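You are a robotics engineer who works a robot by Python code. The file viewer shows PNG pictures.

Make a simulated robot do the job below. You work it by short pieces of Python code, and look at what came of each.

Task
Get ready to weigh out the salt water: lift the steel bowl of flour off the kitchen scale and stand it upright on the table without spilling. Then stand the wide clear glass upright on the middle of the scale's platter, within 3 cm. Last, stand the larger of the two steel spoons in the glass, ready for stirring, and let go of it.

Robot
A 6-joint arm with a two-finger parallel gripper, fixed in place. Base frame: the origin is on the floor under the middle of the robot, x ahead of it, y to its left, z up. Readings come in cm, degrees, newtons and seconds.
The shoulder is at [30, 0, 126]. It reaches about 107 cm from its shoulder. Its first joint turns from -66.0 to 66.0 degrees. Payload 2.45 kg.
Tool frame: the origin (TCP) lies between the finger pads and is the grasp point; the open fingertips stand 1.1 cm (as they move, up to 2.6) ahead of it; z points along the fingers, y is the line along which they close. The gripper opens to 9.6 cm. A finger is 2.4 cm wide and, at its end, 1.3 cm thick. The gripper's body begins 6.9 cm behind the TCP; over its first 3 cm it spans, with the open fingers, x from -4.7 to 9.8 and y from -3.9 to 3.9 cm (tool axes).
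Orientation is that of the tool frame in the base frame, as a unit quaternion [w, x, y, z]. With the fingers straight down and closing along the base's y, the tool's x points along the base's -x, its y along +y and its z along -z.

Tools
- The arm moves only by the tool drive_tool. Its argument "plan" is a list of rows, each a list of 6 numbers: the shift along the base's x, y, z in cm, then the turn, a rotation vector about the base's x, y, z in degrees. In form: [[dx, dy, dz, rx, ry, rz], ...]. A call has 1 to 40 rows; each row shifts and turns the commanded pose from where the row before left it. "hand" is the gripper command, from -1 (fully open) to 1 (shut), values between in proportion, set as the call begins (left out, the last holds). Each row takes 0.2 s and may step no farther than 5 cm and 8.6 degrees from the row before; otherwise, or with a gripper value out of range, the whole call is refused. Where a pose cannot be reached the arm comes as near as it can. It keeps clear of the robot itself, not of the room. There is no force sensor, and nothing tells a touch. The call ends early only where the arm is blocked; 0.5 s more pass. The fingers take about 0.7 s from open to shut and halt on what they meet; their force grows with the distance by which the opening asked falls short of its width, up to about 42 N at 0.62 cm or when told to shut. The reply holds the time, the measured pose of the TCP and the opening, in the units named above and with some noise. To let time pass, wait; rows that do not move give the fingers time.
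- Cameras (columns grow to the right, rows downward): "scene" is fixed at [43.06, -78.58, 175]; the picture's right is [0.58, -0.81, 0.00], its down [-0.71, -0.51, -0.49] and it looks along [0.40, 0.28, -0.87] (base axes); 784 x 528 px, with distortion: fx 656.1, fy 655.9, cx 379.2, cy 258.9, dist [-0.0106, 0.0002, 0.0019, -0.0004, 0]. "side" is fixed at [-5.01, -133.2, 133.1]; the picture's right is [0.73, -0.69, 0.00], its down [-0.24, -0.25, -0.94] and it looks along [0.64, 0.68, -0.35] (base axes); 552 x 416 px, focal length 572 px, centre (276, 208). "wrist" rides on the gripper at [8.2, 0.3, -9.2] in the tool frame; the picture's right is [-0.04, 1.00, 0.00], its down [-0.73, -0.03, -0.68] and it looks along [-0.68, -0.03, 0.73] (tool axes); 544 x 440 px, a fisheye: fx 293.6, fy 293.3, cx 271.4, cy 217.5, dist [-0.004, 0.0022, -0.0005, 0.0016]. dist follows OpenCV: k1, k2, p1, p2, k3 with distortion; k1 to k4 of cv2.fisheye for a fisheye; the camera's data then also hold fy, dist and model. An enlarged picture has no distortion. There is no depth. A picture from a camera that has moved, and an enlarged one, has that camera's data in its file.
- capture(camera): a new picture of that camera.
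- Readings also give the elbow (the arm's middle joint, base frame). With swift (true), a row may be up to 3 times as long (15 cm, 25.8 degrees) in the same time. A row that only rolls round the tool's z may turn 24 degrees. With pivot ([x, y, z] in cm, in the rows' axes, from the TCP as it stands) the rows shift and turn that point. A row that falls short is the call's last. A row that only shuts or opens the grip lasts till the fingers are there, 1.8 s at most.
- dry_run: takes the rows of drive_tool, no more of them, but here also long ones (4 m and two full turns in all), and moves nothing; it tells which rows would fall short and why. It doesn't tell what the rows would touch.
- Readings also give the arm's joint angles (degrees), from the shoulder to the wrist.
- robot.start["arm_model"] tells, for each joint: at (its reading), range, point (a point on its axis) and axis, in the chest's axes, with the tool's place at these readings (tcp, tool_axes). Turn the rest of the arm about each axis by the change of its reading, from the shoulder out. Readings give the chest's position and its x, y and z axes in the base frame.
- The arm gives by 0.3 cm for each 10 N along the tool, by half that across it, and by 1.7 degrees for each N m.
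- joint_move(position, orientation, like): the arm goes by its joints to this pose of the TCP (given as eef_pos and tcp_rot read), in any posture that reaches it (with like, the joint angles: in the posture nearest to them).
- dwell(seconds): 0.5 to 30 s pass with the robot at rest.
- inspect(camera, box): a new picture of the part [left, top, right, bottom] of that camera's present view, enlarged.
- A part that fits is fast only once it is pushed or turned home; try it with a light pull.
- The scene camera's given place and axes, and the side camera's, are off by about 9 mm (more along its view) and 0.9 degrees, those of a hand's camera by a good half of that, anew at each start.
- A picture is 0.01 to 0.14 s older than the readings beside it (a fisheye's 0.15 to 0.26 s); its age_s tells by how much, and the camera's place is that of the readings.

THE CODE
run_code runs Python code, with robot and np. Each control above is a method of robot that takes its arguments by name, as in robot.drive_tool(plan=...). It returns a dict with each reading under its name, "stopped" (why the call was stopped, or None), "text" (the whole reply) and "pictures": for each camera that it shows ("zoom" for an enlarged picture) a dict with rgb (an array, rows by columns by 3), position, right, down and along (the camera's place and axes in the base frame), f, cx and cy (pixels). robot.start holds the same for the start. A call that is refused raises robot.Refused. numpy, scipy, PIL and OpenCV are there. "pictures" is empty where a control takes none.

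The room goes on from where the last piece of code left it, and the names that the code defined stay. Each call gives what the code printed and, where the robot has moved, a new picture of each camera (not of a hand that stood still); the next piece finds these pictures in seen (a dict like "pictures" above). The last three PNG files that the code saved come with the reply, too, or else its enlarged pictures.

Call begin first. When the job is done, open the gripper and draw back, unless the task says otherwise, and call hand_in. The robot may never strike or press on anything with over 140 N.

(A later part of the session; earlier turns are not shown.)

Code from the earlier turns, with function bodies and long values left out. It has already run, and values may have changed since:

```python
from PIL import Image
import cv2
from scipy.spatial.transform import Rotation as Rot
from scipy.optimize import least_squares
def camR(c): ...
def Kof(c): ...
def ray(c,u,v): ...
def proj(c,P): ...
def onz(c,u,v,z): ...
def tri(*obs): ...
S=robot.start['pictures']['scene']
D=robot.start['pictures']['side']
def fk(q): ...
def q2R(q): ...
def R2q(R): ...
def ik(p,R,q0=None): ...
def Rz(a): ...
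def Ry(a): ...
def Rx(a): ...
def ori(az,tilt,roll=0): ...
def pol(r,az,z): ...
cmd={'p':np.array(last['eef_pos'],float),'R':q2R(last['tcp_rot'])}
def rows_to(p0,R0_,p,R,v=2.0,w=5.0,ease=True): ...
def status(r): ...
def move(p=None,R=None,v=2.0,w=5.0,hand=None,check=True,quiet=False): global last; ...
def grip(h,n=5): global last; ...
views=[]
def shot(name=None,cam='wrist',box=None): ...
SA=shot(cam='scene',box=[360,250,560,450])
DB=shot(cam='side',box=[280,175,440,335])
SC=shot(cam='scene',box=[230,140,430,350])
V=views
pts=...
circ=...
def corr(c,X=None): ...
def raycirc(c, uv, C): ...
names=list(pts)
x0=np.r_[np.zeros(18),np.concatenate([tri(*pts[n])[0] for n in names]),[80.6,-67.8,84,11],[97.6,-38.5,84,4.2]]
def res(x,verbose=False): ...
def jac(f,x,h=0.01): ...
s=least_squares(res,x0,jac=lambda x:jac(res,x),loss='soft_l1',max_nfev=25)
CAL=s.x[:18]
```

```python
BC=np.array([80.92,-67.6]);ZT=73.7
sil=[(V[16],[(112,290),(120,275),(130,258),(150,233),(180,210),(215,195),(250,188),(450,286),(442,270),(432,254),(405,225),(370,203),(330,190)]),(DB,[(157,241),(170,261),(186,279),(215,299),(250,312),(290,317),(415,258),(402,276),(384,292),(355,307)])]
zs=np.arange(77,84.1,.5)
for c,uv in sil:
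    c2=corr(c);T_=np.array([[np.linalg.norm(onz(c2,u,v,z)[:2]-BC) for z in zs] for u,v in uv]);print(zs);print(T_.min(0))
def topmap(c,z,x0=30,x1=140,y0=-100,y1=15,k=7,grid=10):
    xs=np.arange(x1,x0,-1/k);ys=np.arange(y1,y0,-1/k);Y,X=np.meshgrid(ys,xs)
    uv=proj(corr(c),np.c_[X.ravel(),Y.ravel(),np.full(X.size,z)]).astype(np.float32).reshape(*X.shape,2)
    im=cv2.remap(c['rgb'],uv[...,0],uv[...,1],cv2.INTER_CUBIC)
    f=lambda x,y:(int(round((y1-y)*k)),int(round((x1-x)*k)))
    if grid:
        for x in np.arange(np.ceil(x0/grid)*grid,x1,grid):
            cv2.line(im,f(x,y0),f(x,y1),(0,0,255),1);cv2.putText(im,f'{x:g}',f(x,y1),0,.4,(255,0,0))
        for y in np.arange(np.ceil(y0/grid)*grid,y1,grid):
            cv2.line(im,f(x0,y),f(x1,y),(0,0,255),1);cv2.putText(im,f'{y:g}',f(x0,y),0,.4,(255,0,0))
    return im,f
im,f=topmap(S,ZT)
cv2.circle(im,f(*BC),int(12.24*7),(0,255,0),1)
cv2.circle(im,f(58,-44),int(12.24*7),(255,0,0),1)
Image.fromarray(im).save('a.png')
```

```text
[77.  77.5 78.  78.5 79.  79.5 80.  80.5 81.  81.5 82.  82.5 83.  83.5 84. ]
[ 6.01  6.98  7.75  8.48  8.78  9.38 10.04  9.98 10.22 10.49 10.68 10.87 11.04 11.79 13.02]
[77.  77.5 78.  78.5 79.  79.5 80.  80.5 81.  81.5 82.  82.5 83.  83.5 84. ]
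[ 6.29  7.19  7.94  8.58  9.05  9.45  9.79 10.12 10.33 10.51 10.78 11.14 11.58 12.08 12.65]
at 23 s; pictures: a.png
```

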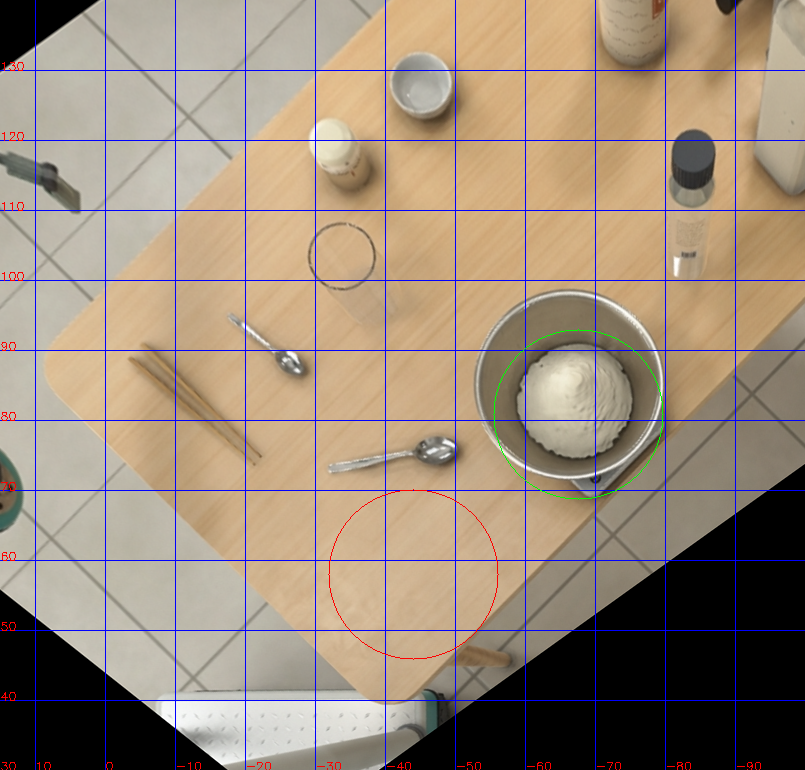

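```python
def toolray(c,u,v):
    o,d=ray(corr(c),u,v);return c['tR'].T@(o-c['tcp']),c['tR'].T@d
def ony(c,u,v,y):
    o,d=toolray(c,u,v);return o+d*(y-o[1])/d[1]
for uv in [(86,166),(113,237),(57,367),(15,290)]: print(ony(V[3],*uv,-4.81))
for uv in [(480,153),(459,226),(522,356)]: print(ony(V[3],*uv,4.81))
print(toolray(V[3],272,272)[0])
move(pol(56,-53,92),ori(-53,35,90),v=3,w=8,hand=0.2)
shot('a',box=[130,90,410,350])
def dry(poses):
    rows=[];p0=cmd['p'];R_=cmd['R']
    for p,R in poses:
        rows.append([float(x) for x in np.r_[np.array(p)-p0,Rot.from_matrix(R@R_.T).as_rotvec(degrees=True)]]);p0=np.array(p);R_=R
    print(robot.dry_run(plan=rows)['text'])
dry([(pol(73,-53,83),ori(-53,35,90)),(pol(73,-53,88),ori(-53,35,90)),(pol(37,-58,86),ori(-58,35,90)),(pol(37,-58,79.5),ori(-58,35,90)),(pol(33,-58,86),ori(-58,35,90))])
for p in [pol(37,-58,86),pol(37,-58,79.5),pol(33,-58,86)]:
    q,e=ik(p,ori(-58,35,90));print(q,e,fk(q)[2][3])
```

```text
[ 1.02 -4.81  0.44]
[-1.4  -4.81  0.56]
[-1.06 -4.81 -3.82]
[ 1.23 -4.81 -3.74]
[0.78 4.81 0.93]
[-1.58  4.81  0.9 ]
[-1.21  4.81 -3.63]
[ 7.58 -0.   -9.49]
t 27.0 pos [63.48, -44.57, 92.39] err [-0.22  0.15  0.39] rot err [-0.12  0.48 -0.12] open 3.85 q [53.1, 13.0, 0.0, 126.0, -0.3, -104.1, 89.8] stopped None
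view 21 wrist [130, 90, 410, 350] (544, 544, 3) f 485.1 275.0 266.2
would fall short: row 5 (row 5: joint 3 at its end (1 is at the shoulder); short by 3.2 cm and 0.0 degrees; no clear posture reaches the last pose from here; it does with the tool turned by [-27.0, 4.0, -12.0] degrees about the base axes)
[ 58.01 -16.47   0.   146.11   0.01 -94.64  90.  ] 4.9138203776513214e-12 [25.38  7.42 82.14]
[ 58.01 -21.62   0.   139.09   0.   -82.47  90.  ] 7.388598511547182e-13 [23.31 10.72 83.09]
[ 58.01 -21.52   0.   147.     0.01 -90.97  90.  ] 2.2438940297005927 [23.35 10.66 83.07]
at 27 s; pictures: scene, wrist, side, a.png
```

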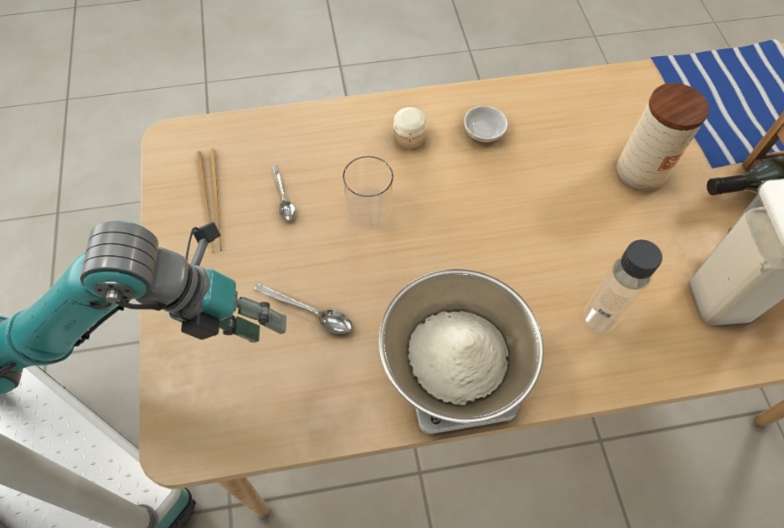

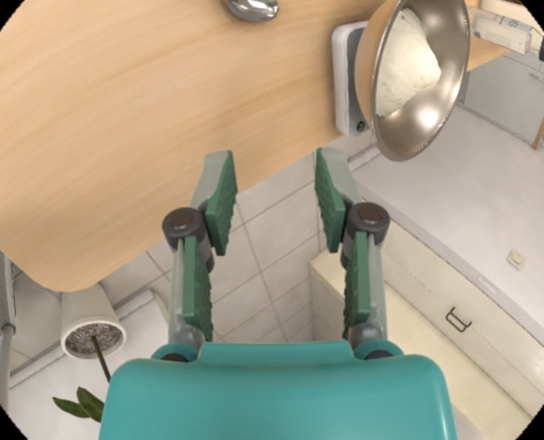

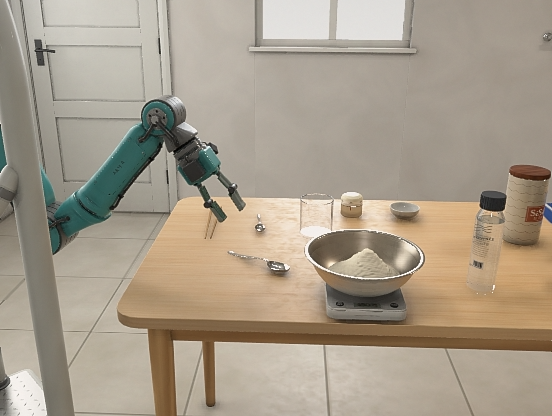

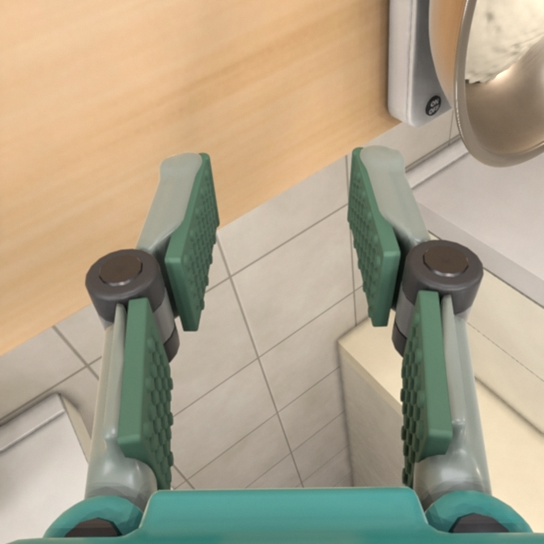

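```python
for uv in [(210,153),(219,222),(196,330),(181,258)]: print(ony(V[21],*uv,-1.92))
for uv in [(353,149),(348,215),(372,325),(383,253)]: print(ony(V[21],*uv,1.92))
def bowlpose(C,az,r,z,tilt=35,back=0):
    R=ori(az,tilt,90);u=np.array([np.cos(np.radians(az)),np.sin(np.radians(az)),0])
    return np.r_[C[0],C[1],z]-u*r-R[:,2]*back,R
for C,z in [(BC,82.8),((55.5,-41),80)]:
  for az in [-60,-70,-80,-90]:
    for back in [0,8]:
        q,e=ik(*bowlpose(C,az,11.1,z,35,back));print(C,az,back,q,round(e,2),fk(q)[2][3])
c=V[16];c2=corr(c)
k=4;im=cv2.resize(c['rgb'][170:350,70:490],None,fx=3,fy=3,interpolation=cv2.INTER_CUBIC)
Image.fromarray(im).save('a.png')
shot('b',cam='side',box=[300,230,350,280])
```

```text
[ 1.55 -1.92  1.75]
[-0.57 -1.92  1.62]
[ 0.1  -1.92 -2.85]
[ 2.03 -1.92 -2.77]
[0.77 1.92 3.1 ]
[-1.48  1.92  2.99]
[-0.95  1.92 -1.93]
[ 1.27  1.92 -1.91]
[ 80.92 -67.6 ] -60 0 [ 50.3   26.58   0.    88.39  -5.62 -80.4   98.91] 0.0 [ 45.05 -18.1   88.02]
[ 80.92 -67.6 ] -60 8 [ 49.52  24.84   0.   101.68  -5.99 -91.97  98.42] 0.0 [ 44.54 -17.01  87.32]
[ 80.92 -67.6 ] -70 0 [ 46.61  28.06   0.    85.96 -13.31 -81.53 111.51] 0.0 [ 46.86 -17.8   88.64]
[ 80.92 -67.6 ] -70 8 [ 44.81  26.52   0.    98.87 -14.15 -92.95 110.33] 0.0 [ 46.69 -16.55  87.99]
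[ 80.92 -67.6 ] -80 0 [ 43.36  30.73   0.    81.5  -20.16 -83.34 123.8 ] 0.0 [ 49.09 -17.99  89.82]
[ 80.92 -67.6 ] -80 8 [ 40.77  29.51   0.    93.79 -21.34 -94.49 122.03] 0.0 [ 49.29 -16.6   89.27]
[ 80.92 -67.6 ] -90 0 [ 40.71  34.54   0.    74.97 -25.86 -85.47 135.79] 0.0 [ 51.68 -18.61  91.65]
[ 80.92 -67.6 ] -90 8 [ 37.61  33.69   0.    86.48 -27.2  -96.26 133.56] 0.0 [ 52.25 -17.1   91.22]
(55.5, -41) -60 0 [ 56.3  -21.     0.   139.45  -2.13 -83.52  93.28] 0.0 [23.25 10.13 82.96]
(55.5, -41) -60 8 [ 55.23 -21.17   0.   147.    -2.94 -91.59  93.87] 2.89 [23.   10.11 82.99]
(55.5, -41) -70 0 [ 47.05 -19.57   0.   138.47 -12.95 -86.2  110.01] 0.0 [22.46  8.13 82.67]
(55.5, -41) -70 8 [ 41.53 -19.32   0.   147.   -16.68 -96.45 112.21] 1.88 [21.85  7.25 82.62]
(55.5, -41) -80 0 [ 39.44 -16.38   0.   136.15 -21.91 -91.63 124.39] 0.0 [23.33  5.52 82.12]
(55.5, -41) -80 8 [  32.41  -15.83    0.    146.59  -25.88 -104.    125.2 ] 0.0 [23.06  4.44 82.04]
(55.5, -41) -90 0 [ 34.02 -12.05   0.   132.65 -28.69 -98.09 136.11] 0.0 [25.6  3.  81.6]
(55.5, -41) -90 8 [  26.35   -9.98    0.    141.82  -33.38 -110.9   135.62] 0.0 [26.69  1.68 81.44]
view 22 side [300, 230, 350, 280] (416, 552, 3) f 4754.7 -131.7 -183.0
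at 27 s; pictures: a.png, b.png
```

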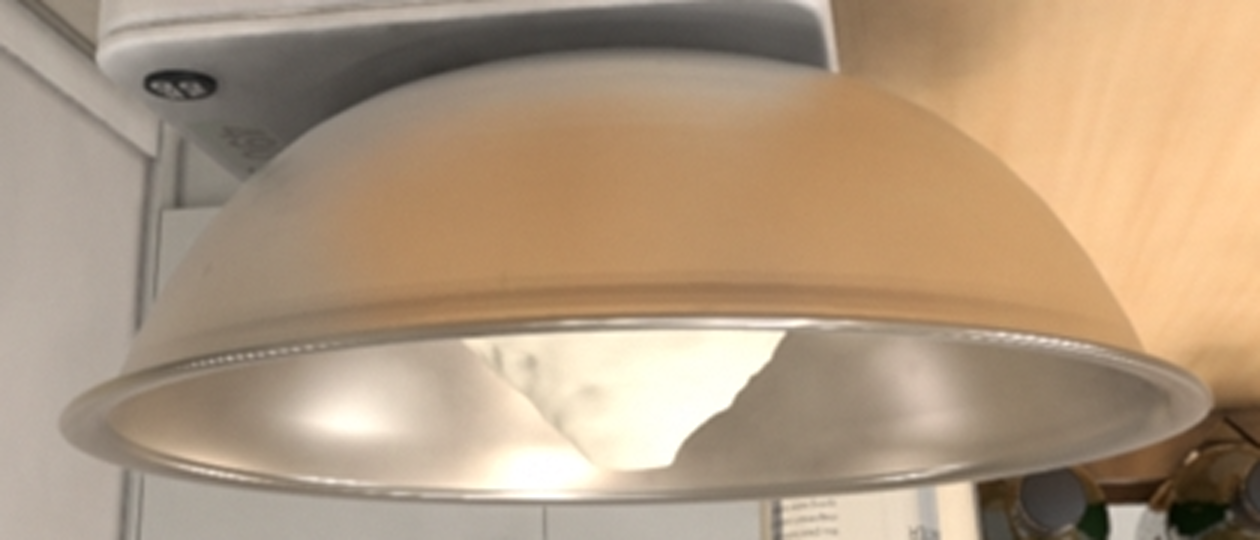

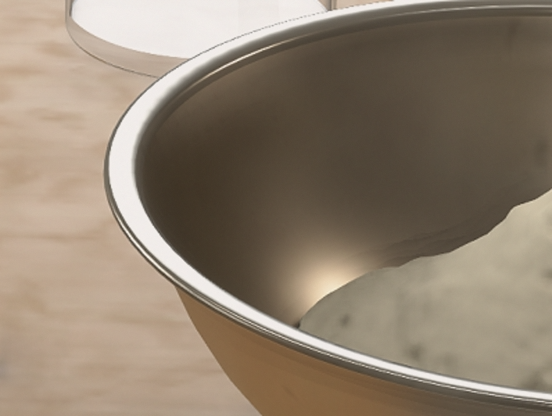

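```python
AZ=-78
move(*bowlpose(BC,AZ,11.16,83.1,33,12),v=2.5)
move(*bowlpose(BC,AZ,11.16,83.1,33,5.5),v=1.5)
c=shot('a',box=[170,60,400,290])
def draw(c,curves,name,col=(255,0,0)):
    im=c['rgb'].copy();c2=corr(c)
    for P in curves:
        uv=proj(c2,P)
        for u,v in uv:
            if 0<=u<im.shape[1] and 0<=v<im.shape[0]: cv2.circle(im,(int(round(u)),int(round(v))),1,col,-1)
    Image.fromarray(im).save(name+'.png')
def circle(x,y,z,r,n=90):
    th=np.linspace(0,2*np.pi,n,endpoint=False);return np.c_[x+r*np.cos(th),y+r*np.sin(th),np.full(n,z)]
draw(c,[circle(*BC,83.96,12.24)],'a')
shot('b',cam='side',box=[280,175,440,335])
```

```text
t 29.2 pos [77.12, -50.12, 93.33] err [-0.12  0.17  0.17] rot err [-0.08  0.28 -0.12] open 3.85 q [40.8, 30.3, 0.0, 100.2, -19.9, -102.5, 118.0] stopped None
t 31.0 pos [77.91, -53.55, 87.89] err [-0.07  0.2   0.18] rot err [0.04 0.22 0.03] open 3.85 q [42.7, 29.9, 0.0, 91.8, -18.5, -93.7, 119.4] stopped None
view 23 wrist [170, 60, 400, 290] (544, 544, 3) f 586.2 235.5 381.4
view 24 side [280, 175, 440, 335] (416, 552, 3) f 1485.8 57.6 85.8
at 31 s; pictures: scene, wrist, side, a.png, b.png
```

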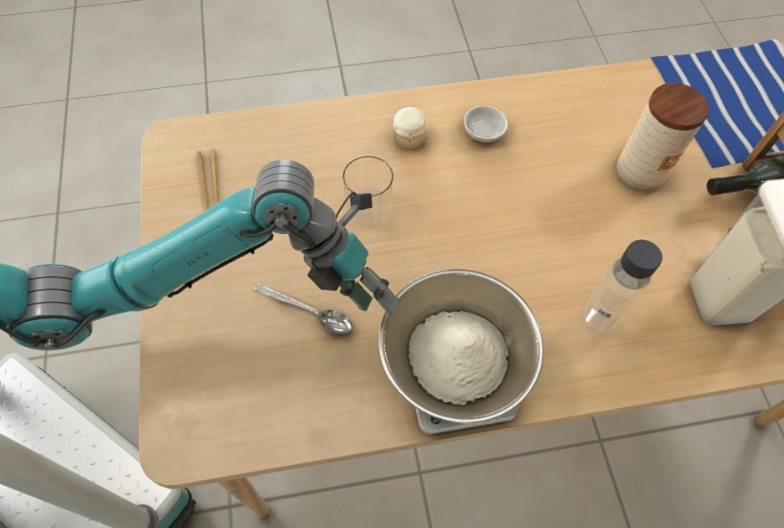

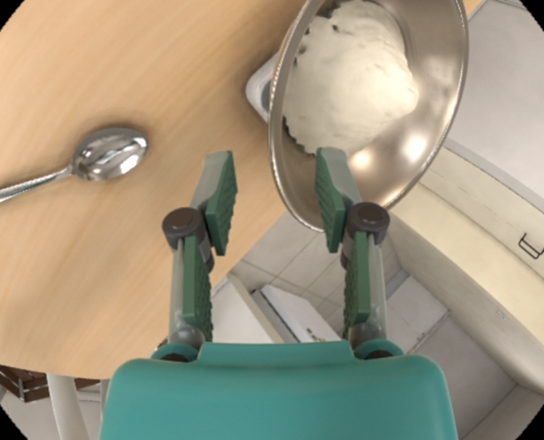

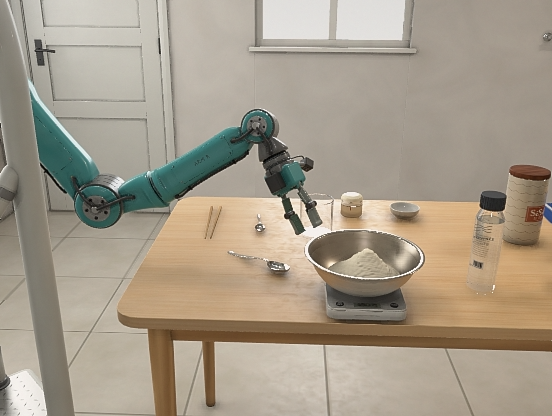

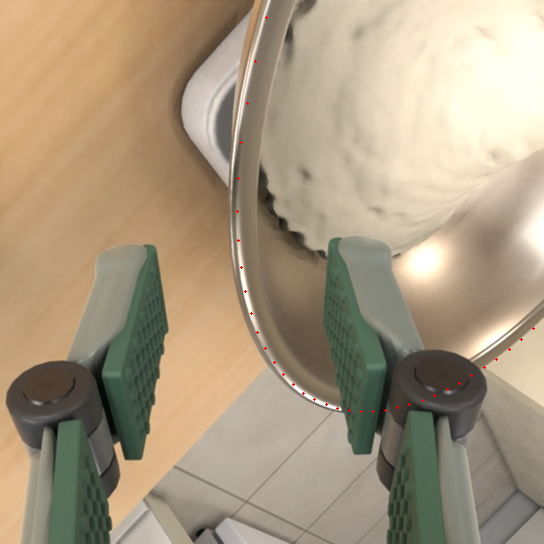

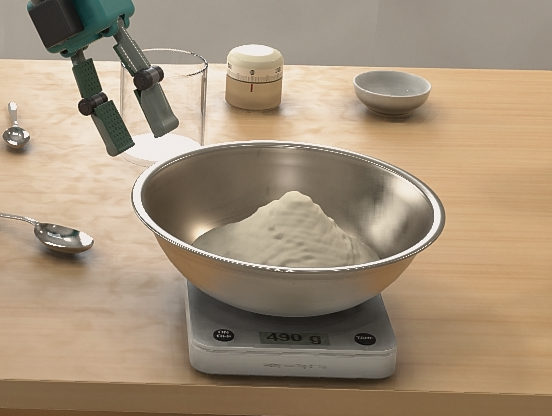

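```python
move(*bowlpose(BC,AZ,11.16,83.0,33,0),v=1.0)
shot('a',box=[170,60,400,290]);shot('b',cam='side',box=[280,175,440,335])
```

```text
t 33.2 pos [78.38, -56.63, 83.29] err [-0.22  0.05  0.29] rot err [0.04 0.22 0.03] open 3.85 q [44.3, 30.7, 0.0, 83.1, -17.7, -85.8, 120.5] stopped None
view 25 wrist [170, 60, 400, 290] (544, 544, 3) f 586.2 235.5 381.4
view 26 side [280, 175, 440, 335] (416, 552, 3) f 1485.8 57.6 85.8
at 33 s; pictures: scene, wrist, side, a.png, b.png
```

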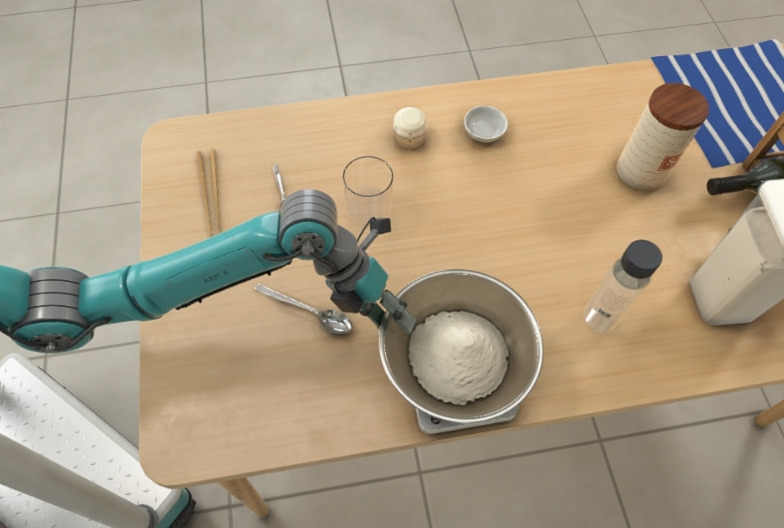

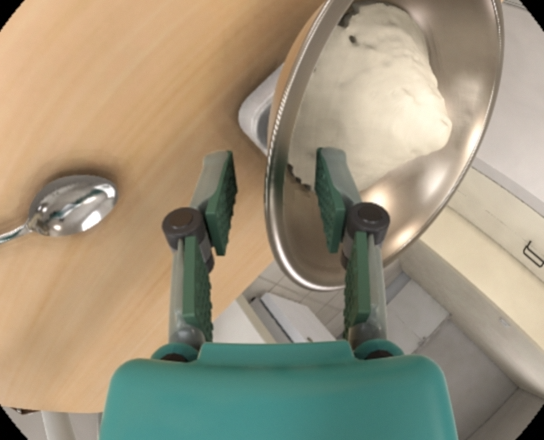

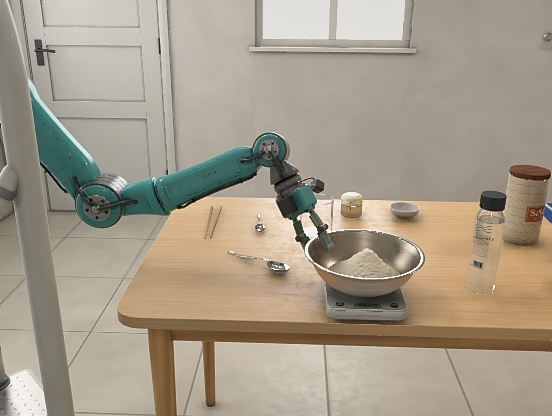

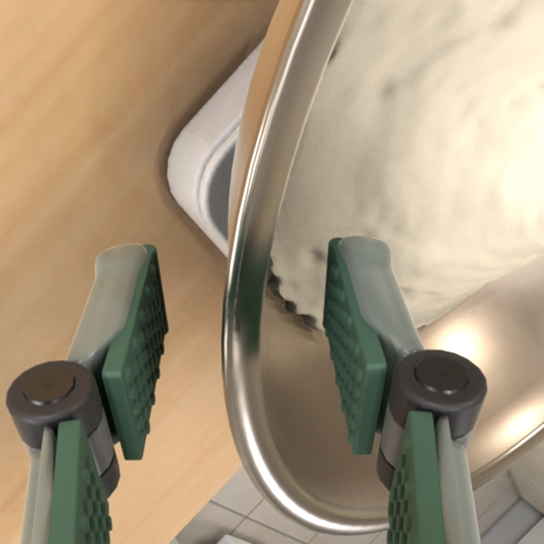

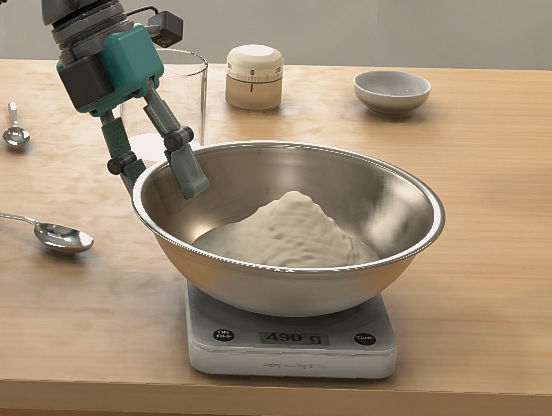

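```python
grip(0.65,4);grip(0.82,4);grip(1.0,5)
shot('a',box=[170,60,400,290]);shot('b',cam='side',box=[280,175,440,335])
```

```text
t 34.6 pos [78.47, -56.48, 83.32] err [-0.13  0.2   0.32] rot err [ 0.03  0.33 -0.01] open 1.65 q [44.3, 30.8, 0.0, 83.1, -17.7, -85.9, 120.5] stopped None
t 36.0 pos [78.49, -56.51, 83.32] err [-0.11  0.17  0.32] rot err [0.12 0.24 0.51] open 0.99 q [44.4, 30.8, 0.0, 83.2, -17.4, -85.7, 120.0] stopped None
t 37.4 pos [78.48, -56.53, 83.31] err [-0.12  0.15  0.31] rot err [-0.36  0.6   0.26] open 0.99 q [44.2, 30.8, 0.0, 83.0, -18.1, -85.6, 120.3] stopped None
view 27 wrist [170, 60, 400, 290] (544, 544, 3) f 586.2 235.5 381.4
view 28 side [280, 175, 440, 335] (416, 552, 3) f 1485.8 57.6 85.8
at 37 s; pictures: scene, wrist, side, a.png, b.png
```

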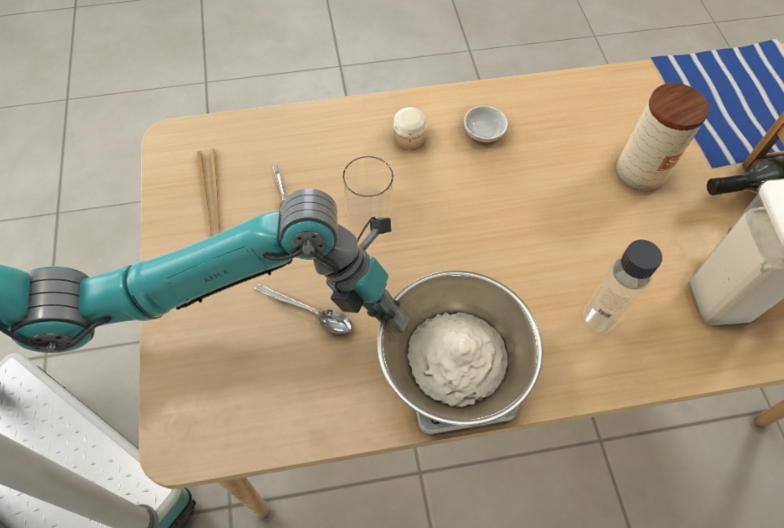

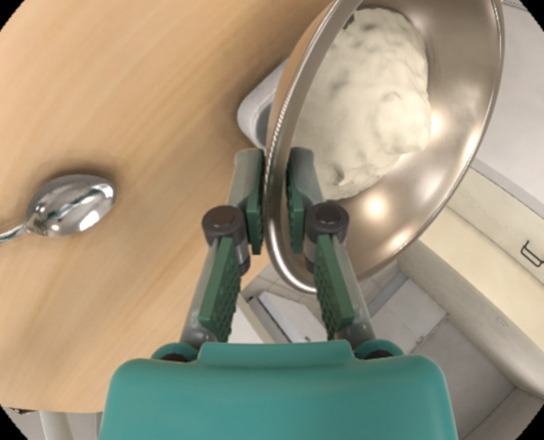

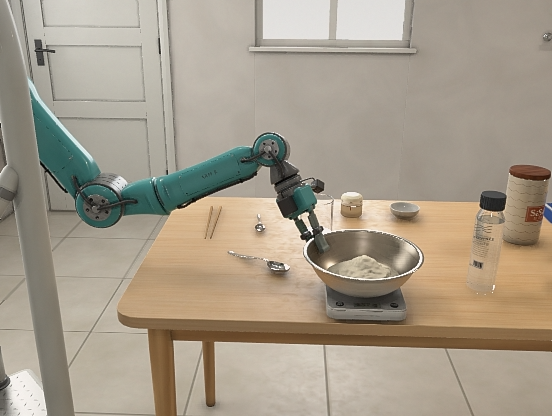

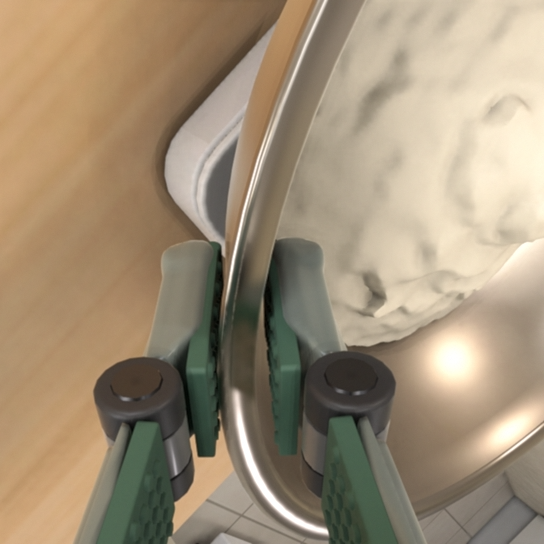

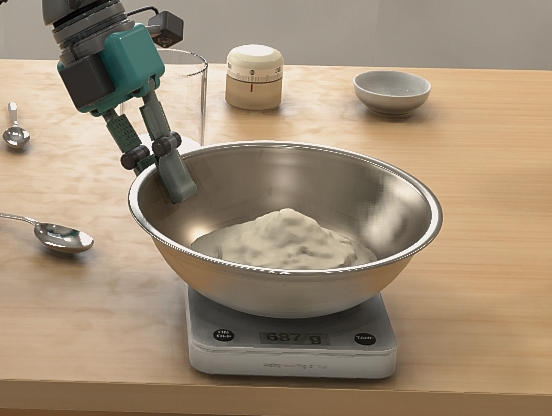

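```python
PG=cmd['p'].copy();RG=cmd['R'].copy()
move(PG+[0,0,2.0],v=0.4)
shot('a',cam='scene',box=[360,250,560,450]);shot('b',cam='side',box=[280,175,440,335])
```

```text
t 39.8 pos [78.42, -56.48, 85.17] err [-0.18  0.2   0.17] rot err [ 0.39  0.36 -0.01] open 0.99 q [44.3, 31.7, 0.0, 84.6, -17.6, -88.3, 119.8] stopped None
view 29 scene [360, 250, 560, 450] (527, 784, 3) f 1727.3 178.9 23.7
view 30 side [280, 175, 440, 335] (416, 552, 3) f 1485.8 57.6 85.8
at 40 s; pictures: scene, wrist, side, a.png, b.png
```

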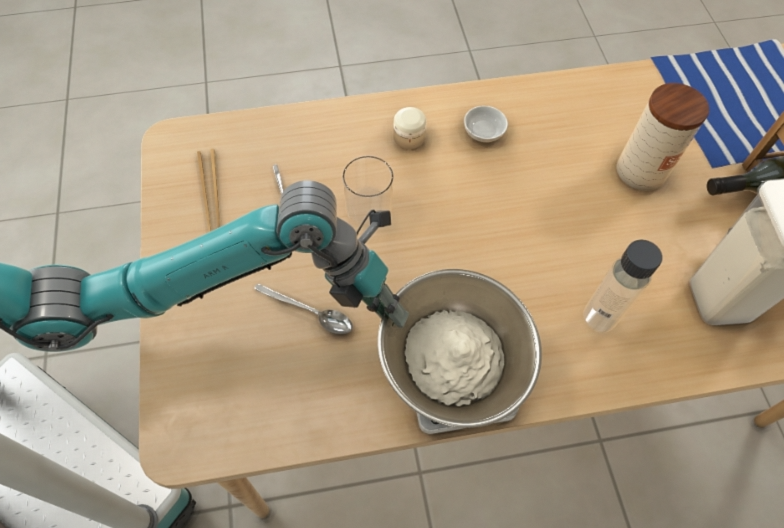

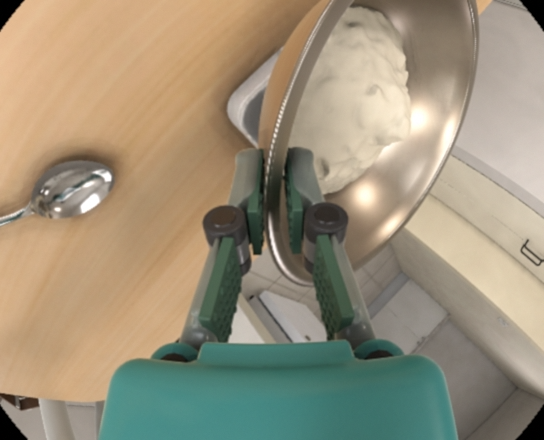

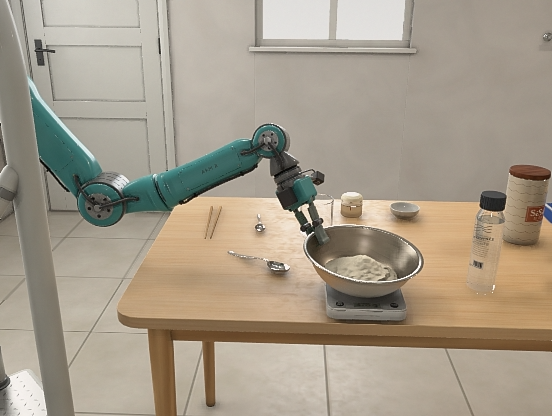

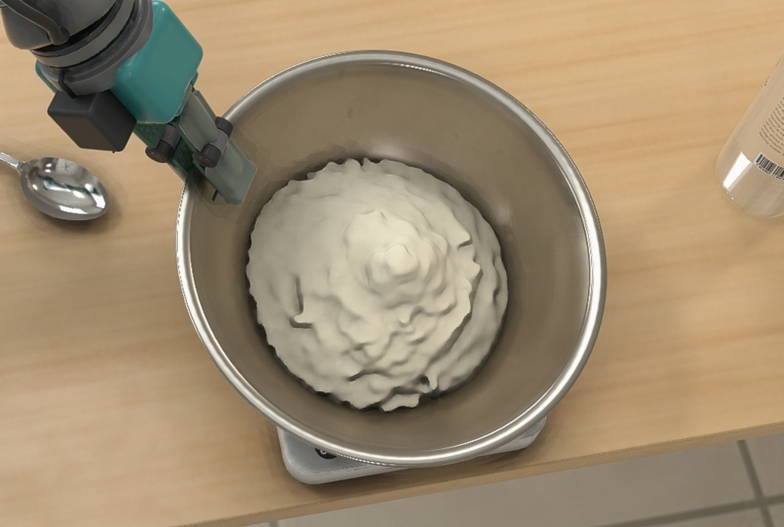

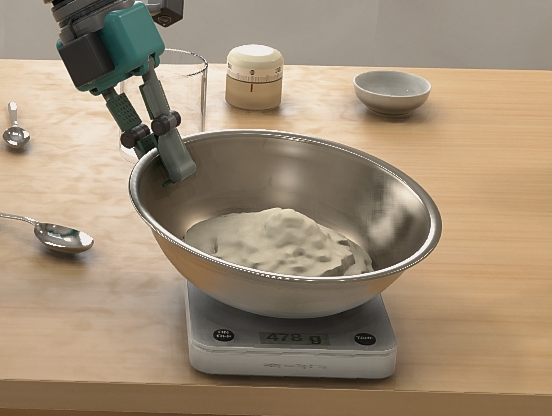

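```python
def fitrim(obs,x0,R=12.24,verbose=True):
    th=np.linspace(0,2*np.pi,721)
    def cur(x):
        Rm=Rot.from_rotvec([x[3],x[4],0],degrees=True).as_matrix();return x[:3]+np.c_[R*np.cos(th),R*np.sin(th),0*th]@Rm.T,Rm[:,2]
    def f(x):
        P,_=cur(x);r=[]
        for c,uv in obs:
            c2=corr(c);pp=proj(c2,P).astype(np.float32).reshape(-1,1,2)
            r+=[cv2.pointPolygonTest(pp,(float(u),float(v)),True)*np.linalg.norm(x[:3]-c2['position'])/c['f'] for u,v in uv]
        return np.array(r)
    s=least_squares(f,np.r_[x0,0,0],jac=lambda x:jac(f,x,.02),max_nfev=30);n=cur(s.x)[1]
    if verbose: print('centre',s.x[:3],'rot',s.x[3:],'tilt',np.degrees(np.arccos(n[2])).round(1),'toward az',np.degrees(np.arctan2(n[1],n[0])).round(0),'res',s.fun)
    return s.x
fitrim([(V[29],[(375,50),(176,250),(607,275),(400,467)]),(V[30],[(128,186),(442,226),(268,129),(318,282)])],[81,-67,85])
def pivot_rot(piv,axis,ang,v=0.5,w=1.0,shift=(0,0,0)):
    Rm=Rot.from_rotvec(np.array(axis)/np.linalg.norm(axis)*ang,degrees=True).as_matrix()
    return move(piv+Rm@(cmd['p']-piv)+np.array(shift),Rm@cmd['R'],v=v,w=w)
print(cmd['R'])
piv=cmd['p']-1.0*cmd['R'][:,2]
tiltaxis=Rz(AZ)@np.array([0,-1.,0])
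pivot_rot(piv,tiltaxis,7)
shot('a',cam='scene',box=[360,250,560,450]);shot('b',cam='side',box=[280,175,440,335])
```

```text
centre [ 80.27 -67.79  84.41] rot [ 5.38 -0.19] tilt 5.4 toward az -92.0 res [ 0.02  0.08 -0.01  0.02 -0.07  0.02 -0.01 -0.  ]
[[ 0.98  0.17  0.11]
 [ 0.21 -0.82 -0.53]
 [-0.    0.54 -0.84]]
t 43.2 pos [78.46, -56.74, 85.32] err [-0.16  0.04  0.25] rot err [1.34 0.36 0.01] open 0.92 q [43.5, 29.2, 0.0, 86.9, -20.8, -83.1, 120.8] stopped None
view 31 scene [360, 250, 560, 450] (527, 784, 3) f 1727.3 178.9 23.7
view 32 side [280, 175, 440, 335] (416, 552, 3) f 1485.8 57.6 85.8
at 43 s; pictures: scene, wrist, side, a.png, b.png
```

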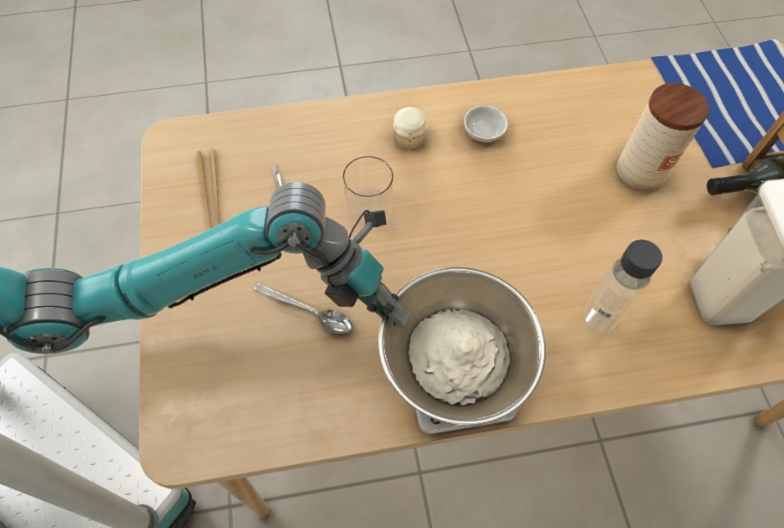

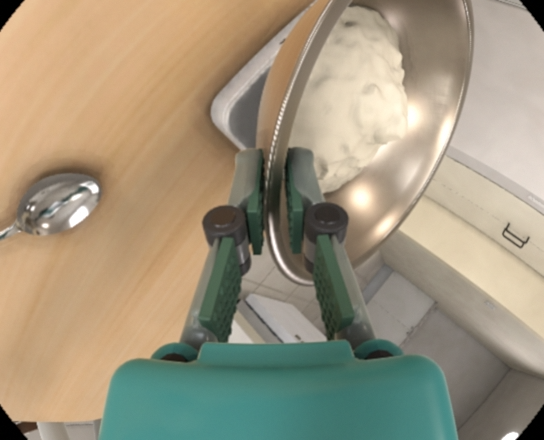

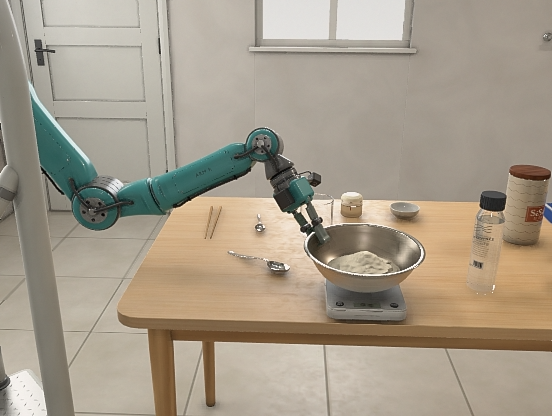

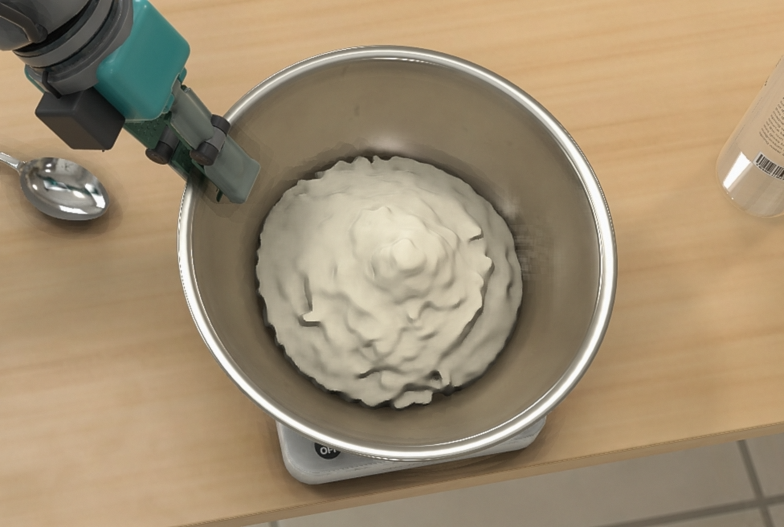

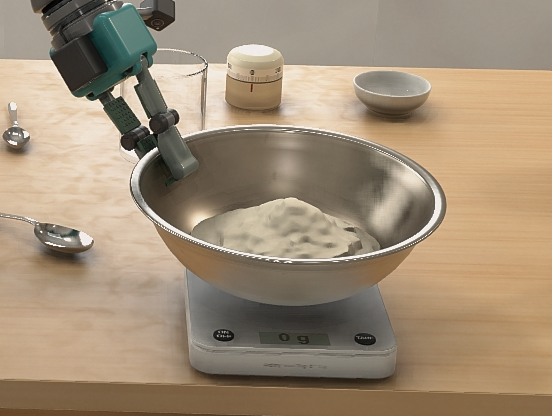

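```python
b1=fitrim([(V[31],[(380,45),(178,250),(618,255),(405,462)]),(V[32],[(130,184),(447,205),(285,124),(300,263)])],[81,-67,85])
move(cmd['p']+[0,0,1.2],v=0.4)
shot('a',cam='scene',box=[360,250,560,450]);shot('b',cam='side',box=[280,175,440,335])
off=b1[:3]+[0,0,1.2]-cmd['p'];print(off)
for yaw in [0,-7,-12]:
  for back,z in [(0,cmd['p'][2]),(0,80),(6,80)]:
    R=Rz(yaw)@cmd['R'];p=np.r_[55.8,-41.2,0]-Rz(yaw)@off;p[2]=z;p=p-R[:,2]*back
    q,e=ik(p,R);print(yaw,back,p,q,round(e,2),fk(q)[2][3])
```

```text
centre [ 80.31 -67.96  85.43] rot [ 1.12 -1.44] tilt 1.8 toward az -142.0 res [ 0.01  0.06 -0.01  0.01 -0.04  0.03 -0.   -0.  ]
t 45.1 pos [78.51, -56.52, 86.6] err [-0.11  0.26  0.33] rot err [0.6  0.17 0.06] open 0.92 q [43.4, 29.4, 0.0, 88.3, -21.1, -83.9, 120.4] stopped None
view 33 scene [360, 250, 560, 450] (527, 784, 3) f 1727.3 178.9 23.7
view 34 side [280, 175, 440, 335] (416, 552, 3) f 1485.8 57.6 85.8
[  1.69 -11.18   0.36]
0 0 [ 54.11 -30.02  86.27] [ 37.3  -13.99   0.   142.64 -24.91 -95.62 120.78] 0.0 [24.58  4.16 81.8 ]
0 0 [ 54.11 -30.02  80.  ] [ 37.3  -18.64   0.   135.98 -24.87 -85.35 125.53] 0.0 [21.75  6.32 82.5 ]
0 6 [ 53.31 -26.25  84.6 ] [ 31.24 -19.62   0.   143.99 -27.99 -93.96 127.07] 0.0 [20.5   5.8  82.68]
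-7 0 [ 55.48 -29.9   86.27] [  32.99  -10.74    0.    139.93  -30.98 -100.22  128.37] 0.0 [26.4   2.37 81.49]
-7 0 [ 55.48 -29.9   80.  ] [ 32.99 -15.34   0.   133.49 -30.44 -90.73 134.03] 0.0 [23.42  4.31 81.97]
-7 6 [ 55.15 -26.06  84.6 ] [ 26.46 -15.3    0.   140.84 -33.82 -99.93 134.81] 0.0 [23.01  3.52 81.97]
-12 0 [ 56.47 -29.92  86.27] [  30.67   -8.22    0.    137.65  -34.65 -103.5   133.1 ] 0.0 [28.    1.22 81.34]
-12 0 [ 56.47 -29.92  80.  ] [ 30.67 -12.75   0.   131.38 -33.68 -94.55 139.23] 0.0 [24.98  3.02 81.66]
-12 6 [ 56.47 -26.06  84.6 ] [  24.11  -12.05    0.    138.2   -37.18 -103.89  139.4 ] 0.0 [25.16  2.2  81.6 ]
at 45 s; pictures: scene, wrist, side, a.png, b.png
```

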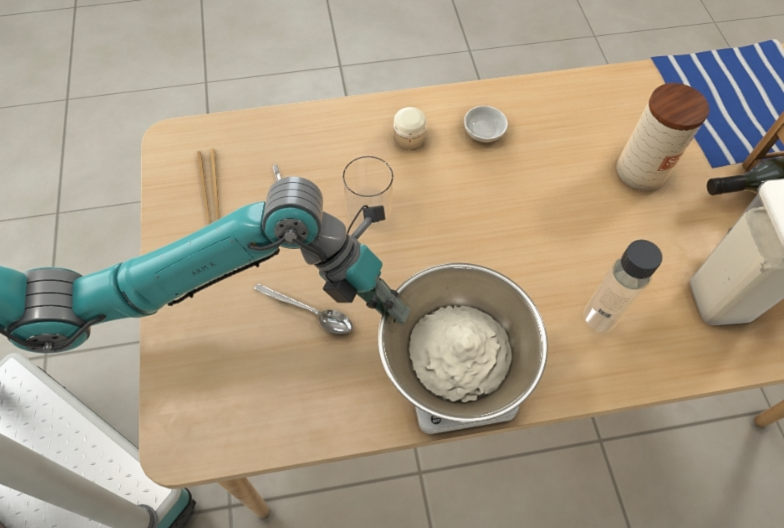

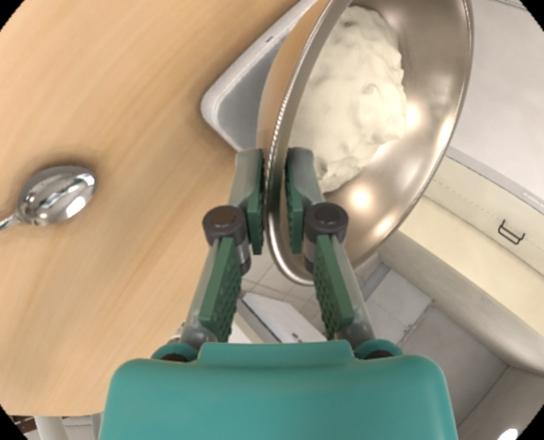

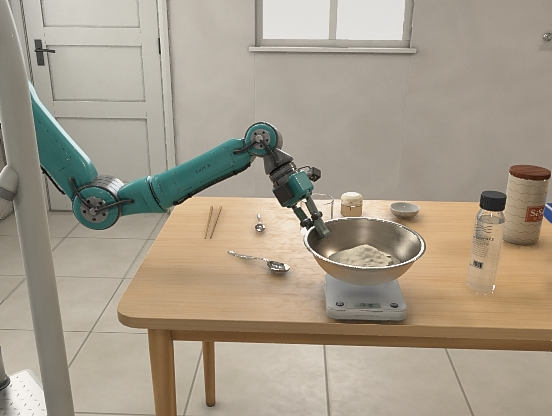

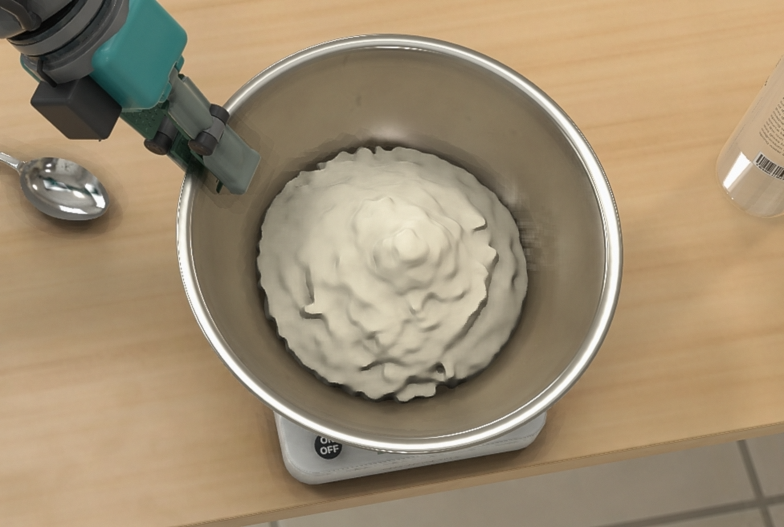

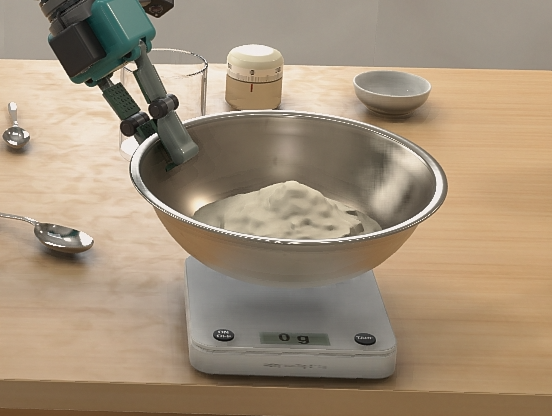

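```python
yaw=-7;R=Rz(yaw)@cmd['R'];p=np.r_[55.8,-41.2,0]-Rz(yaw)@off;p[2]=cmd['p'][2]
dry([(p,R),(p-[0,0,6.5],R)])
move(p,R,v=1.0)
shot('a',cam='scene',box=[140,280,360,500]);shot('b',cam='side',box=[120,200,300,350])
```

```text
every row is in reach
t 53.8 pos [55.09, -29.72, 86.52] err [-0.39  0.18  0.25] rot err [-0.07  0.03  0.12] open 0.92 q [33.2, -11.1, 0.0, 140.8, -30.9, -100.6, 127.9] stopped None
view 35 scene [140, 280, 360, 500] (527, 784, 3) f 1570.3 701.3 -50.2
view 36 side [120, 200, 300, 350] (416, 552, 3) f 1584.9 459.0 22.2
at 54 s; pictures: scene, wrist, side, a.png, b.png
```

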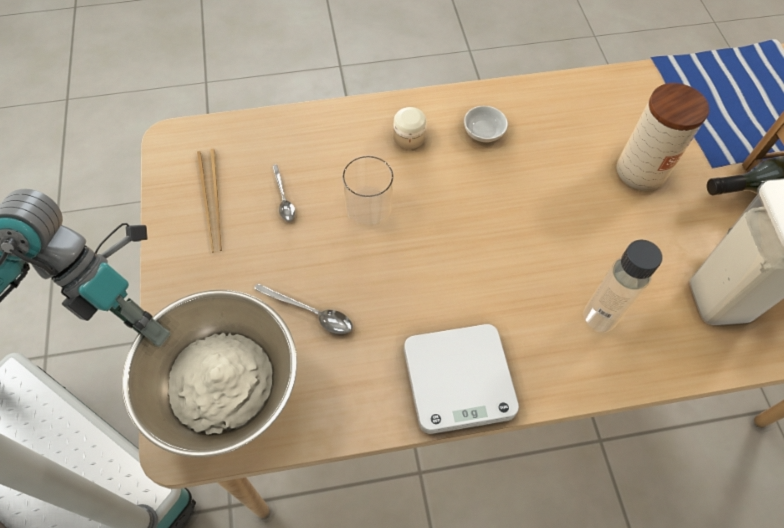

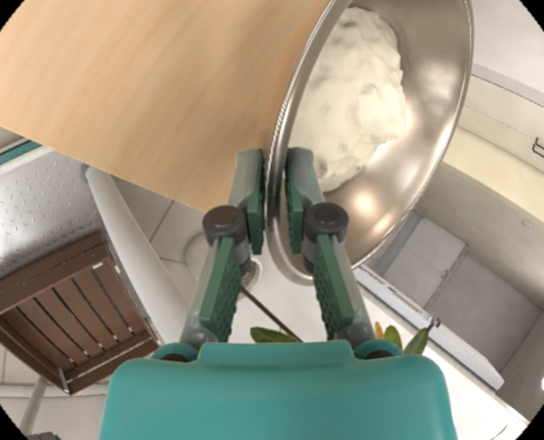

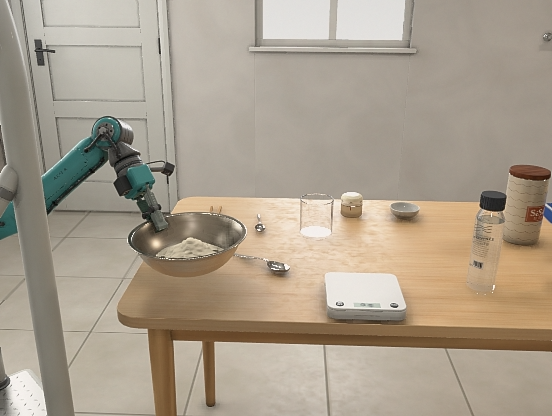

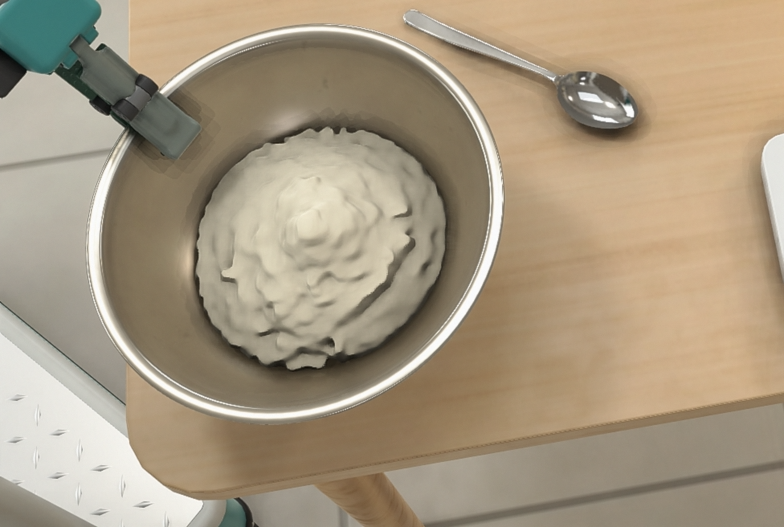

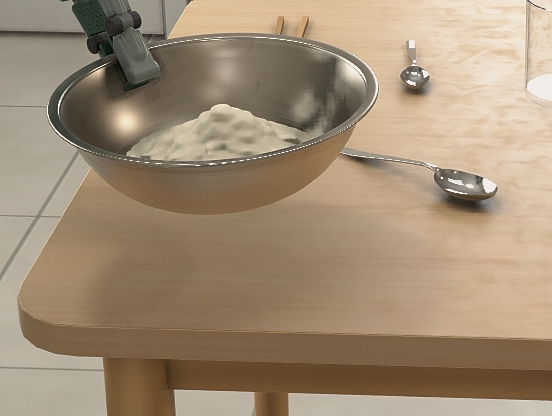

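```python
b2=fitrim([(V[35],[(325,24),(85,250),(505,200),(272,422)]),(V[36],[(47,118),(379,88),(220,33),(200,166)])],[55.5,-41,86.5])
E1=shot('a',cam='scene',box=[390,305,540,445]);E2=shot('b',cam='side',box=[310,255,420,335])
for px in [(141,300),(141,420),(250,476),(350,461)]:
    P=onz(corr(S),*px,ZT);print(P,P[0]-P[1],P[0]+P[1])
move(cmd['p']+[0.3,-0.2,-4.6],v=0.7)
shot('c',cam='side',box=[120,200,300,350])
```

```text
centre [ 55.59 -41.32  86.63] rot [-0.1  -1.14] tilt 1.1 toward az 175.0 res [ 0.01 -0.   -0.11  0.05 -0.12  0.   -0.02  0.01]
view 37 scene [390, 305, 540, 445] (527, 784, 3) f 2468.6 68.9 -173.4
view 38 side [310, 255, 420, 335] (416, 552, 3) f 2867.8 -170.6 -228.6
[ 59.54 -17.87  73.7 ] 77.41146163250627 41.67342323453045
[ 44.89 -32.93  73.7 ] 77.8210528439221 11.960633968391349
[ 48.42 -52.26  73.7 ] 100.68662076836796 -3.8395861371990776
[ 58.89 -63.06  73.7 ] 121.94888828910697 -4.173962842728173
t 56.0 pos [55.48, -30.1, 82.02] err [-0.3  -0.    0.35] rot err [-0.03  0.1  -0.04] open 0.92 q [33.3, -14.0, 0.0, 135.9, -30.3, -93.8, 131.8] stopped None
view 39 side [120, 200, 300, 350] (416, 552, 3) f 1584.9 459.0 22.2
at 56 s; pictures: scene, wrist, side, a.png, b.png, c.png
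```

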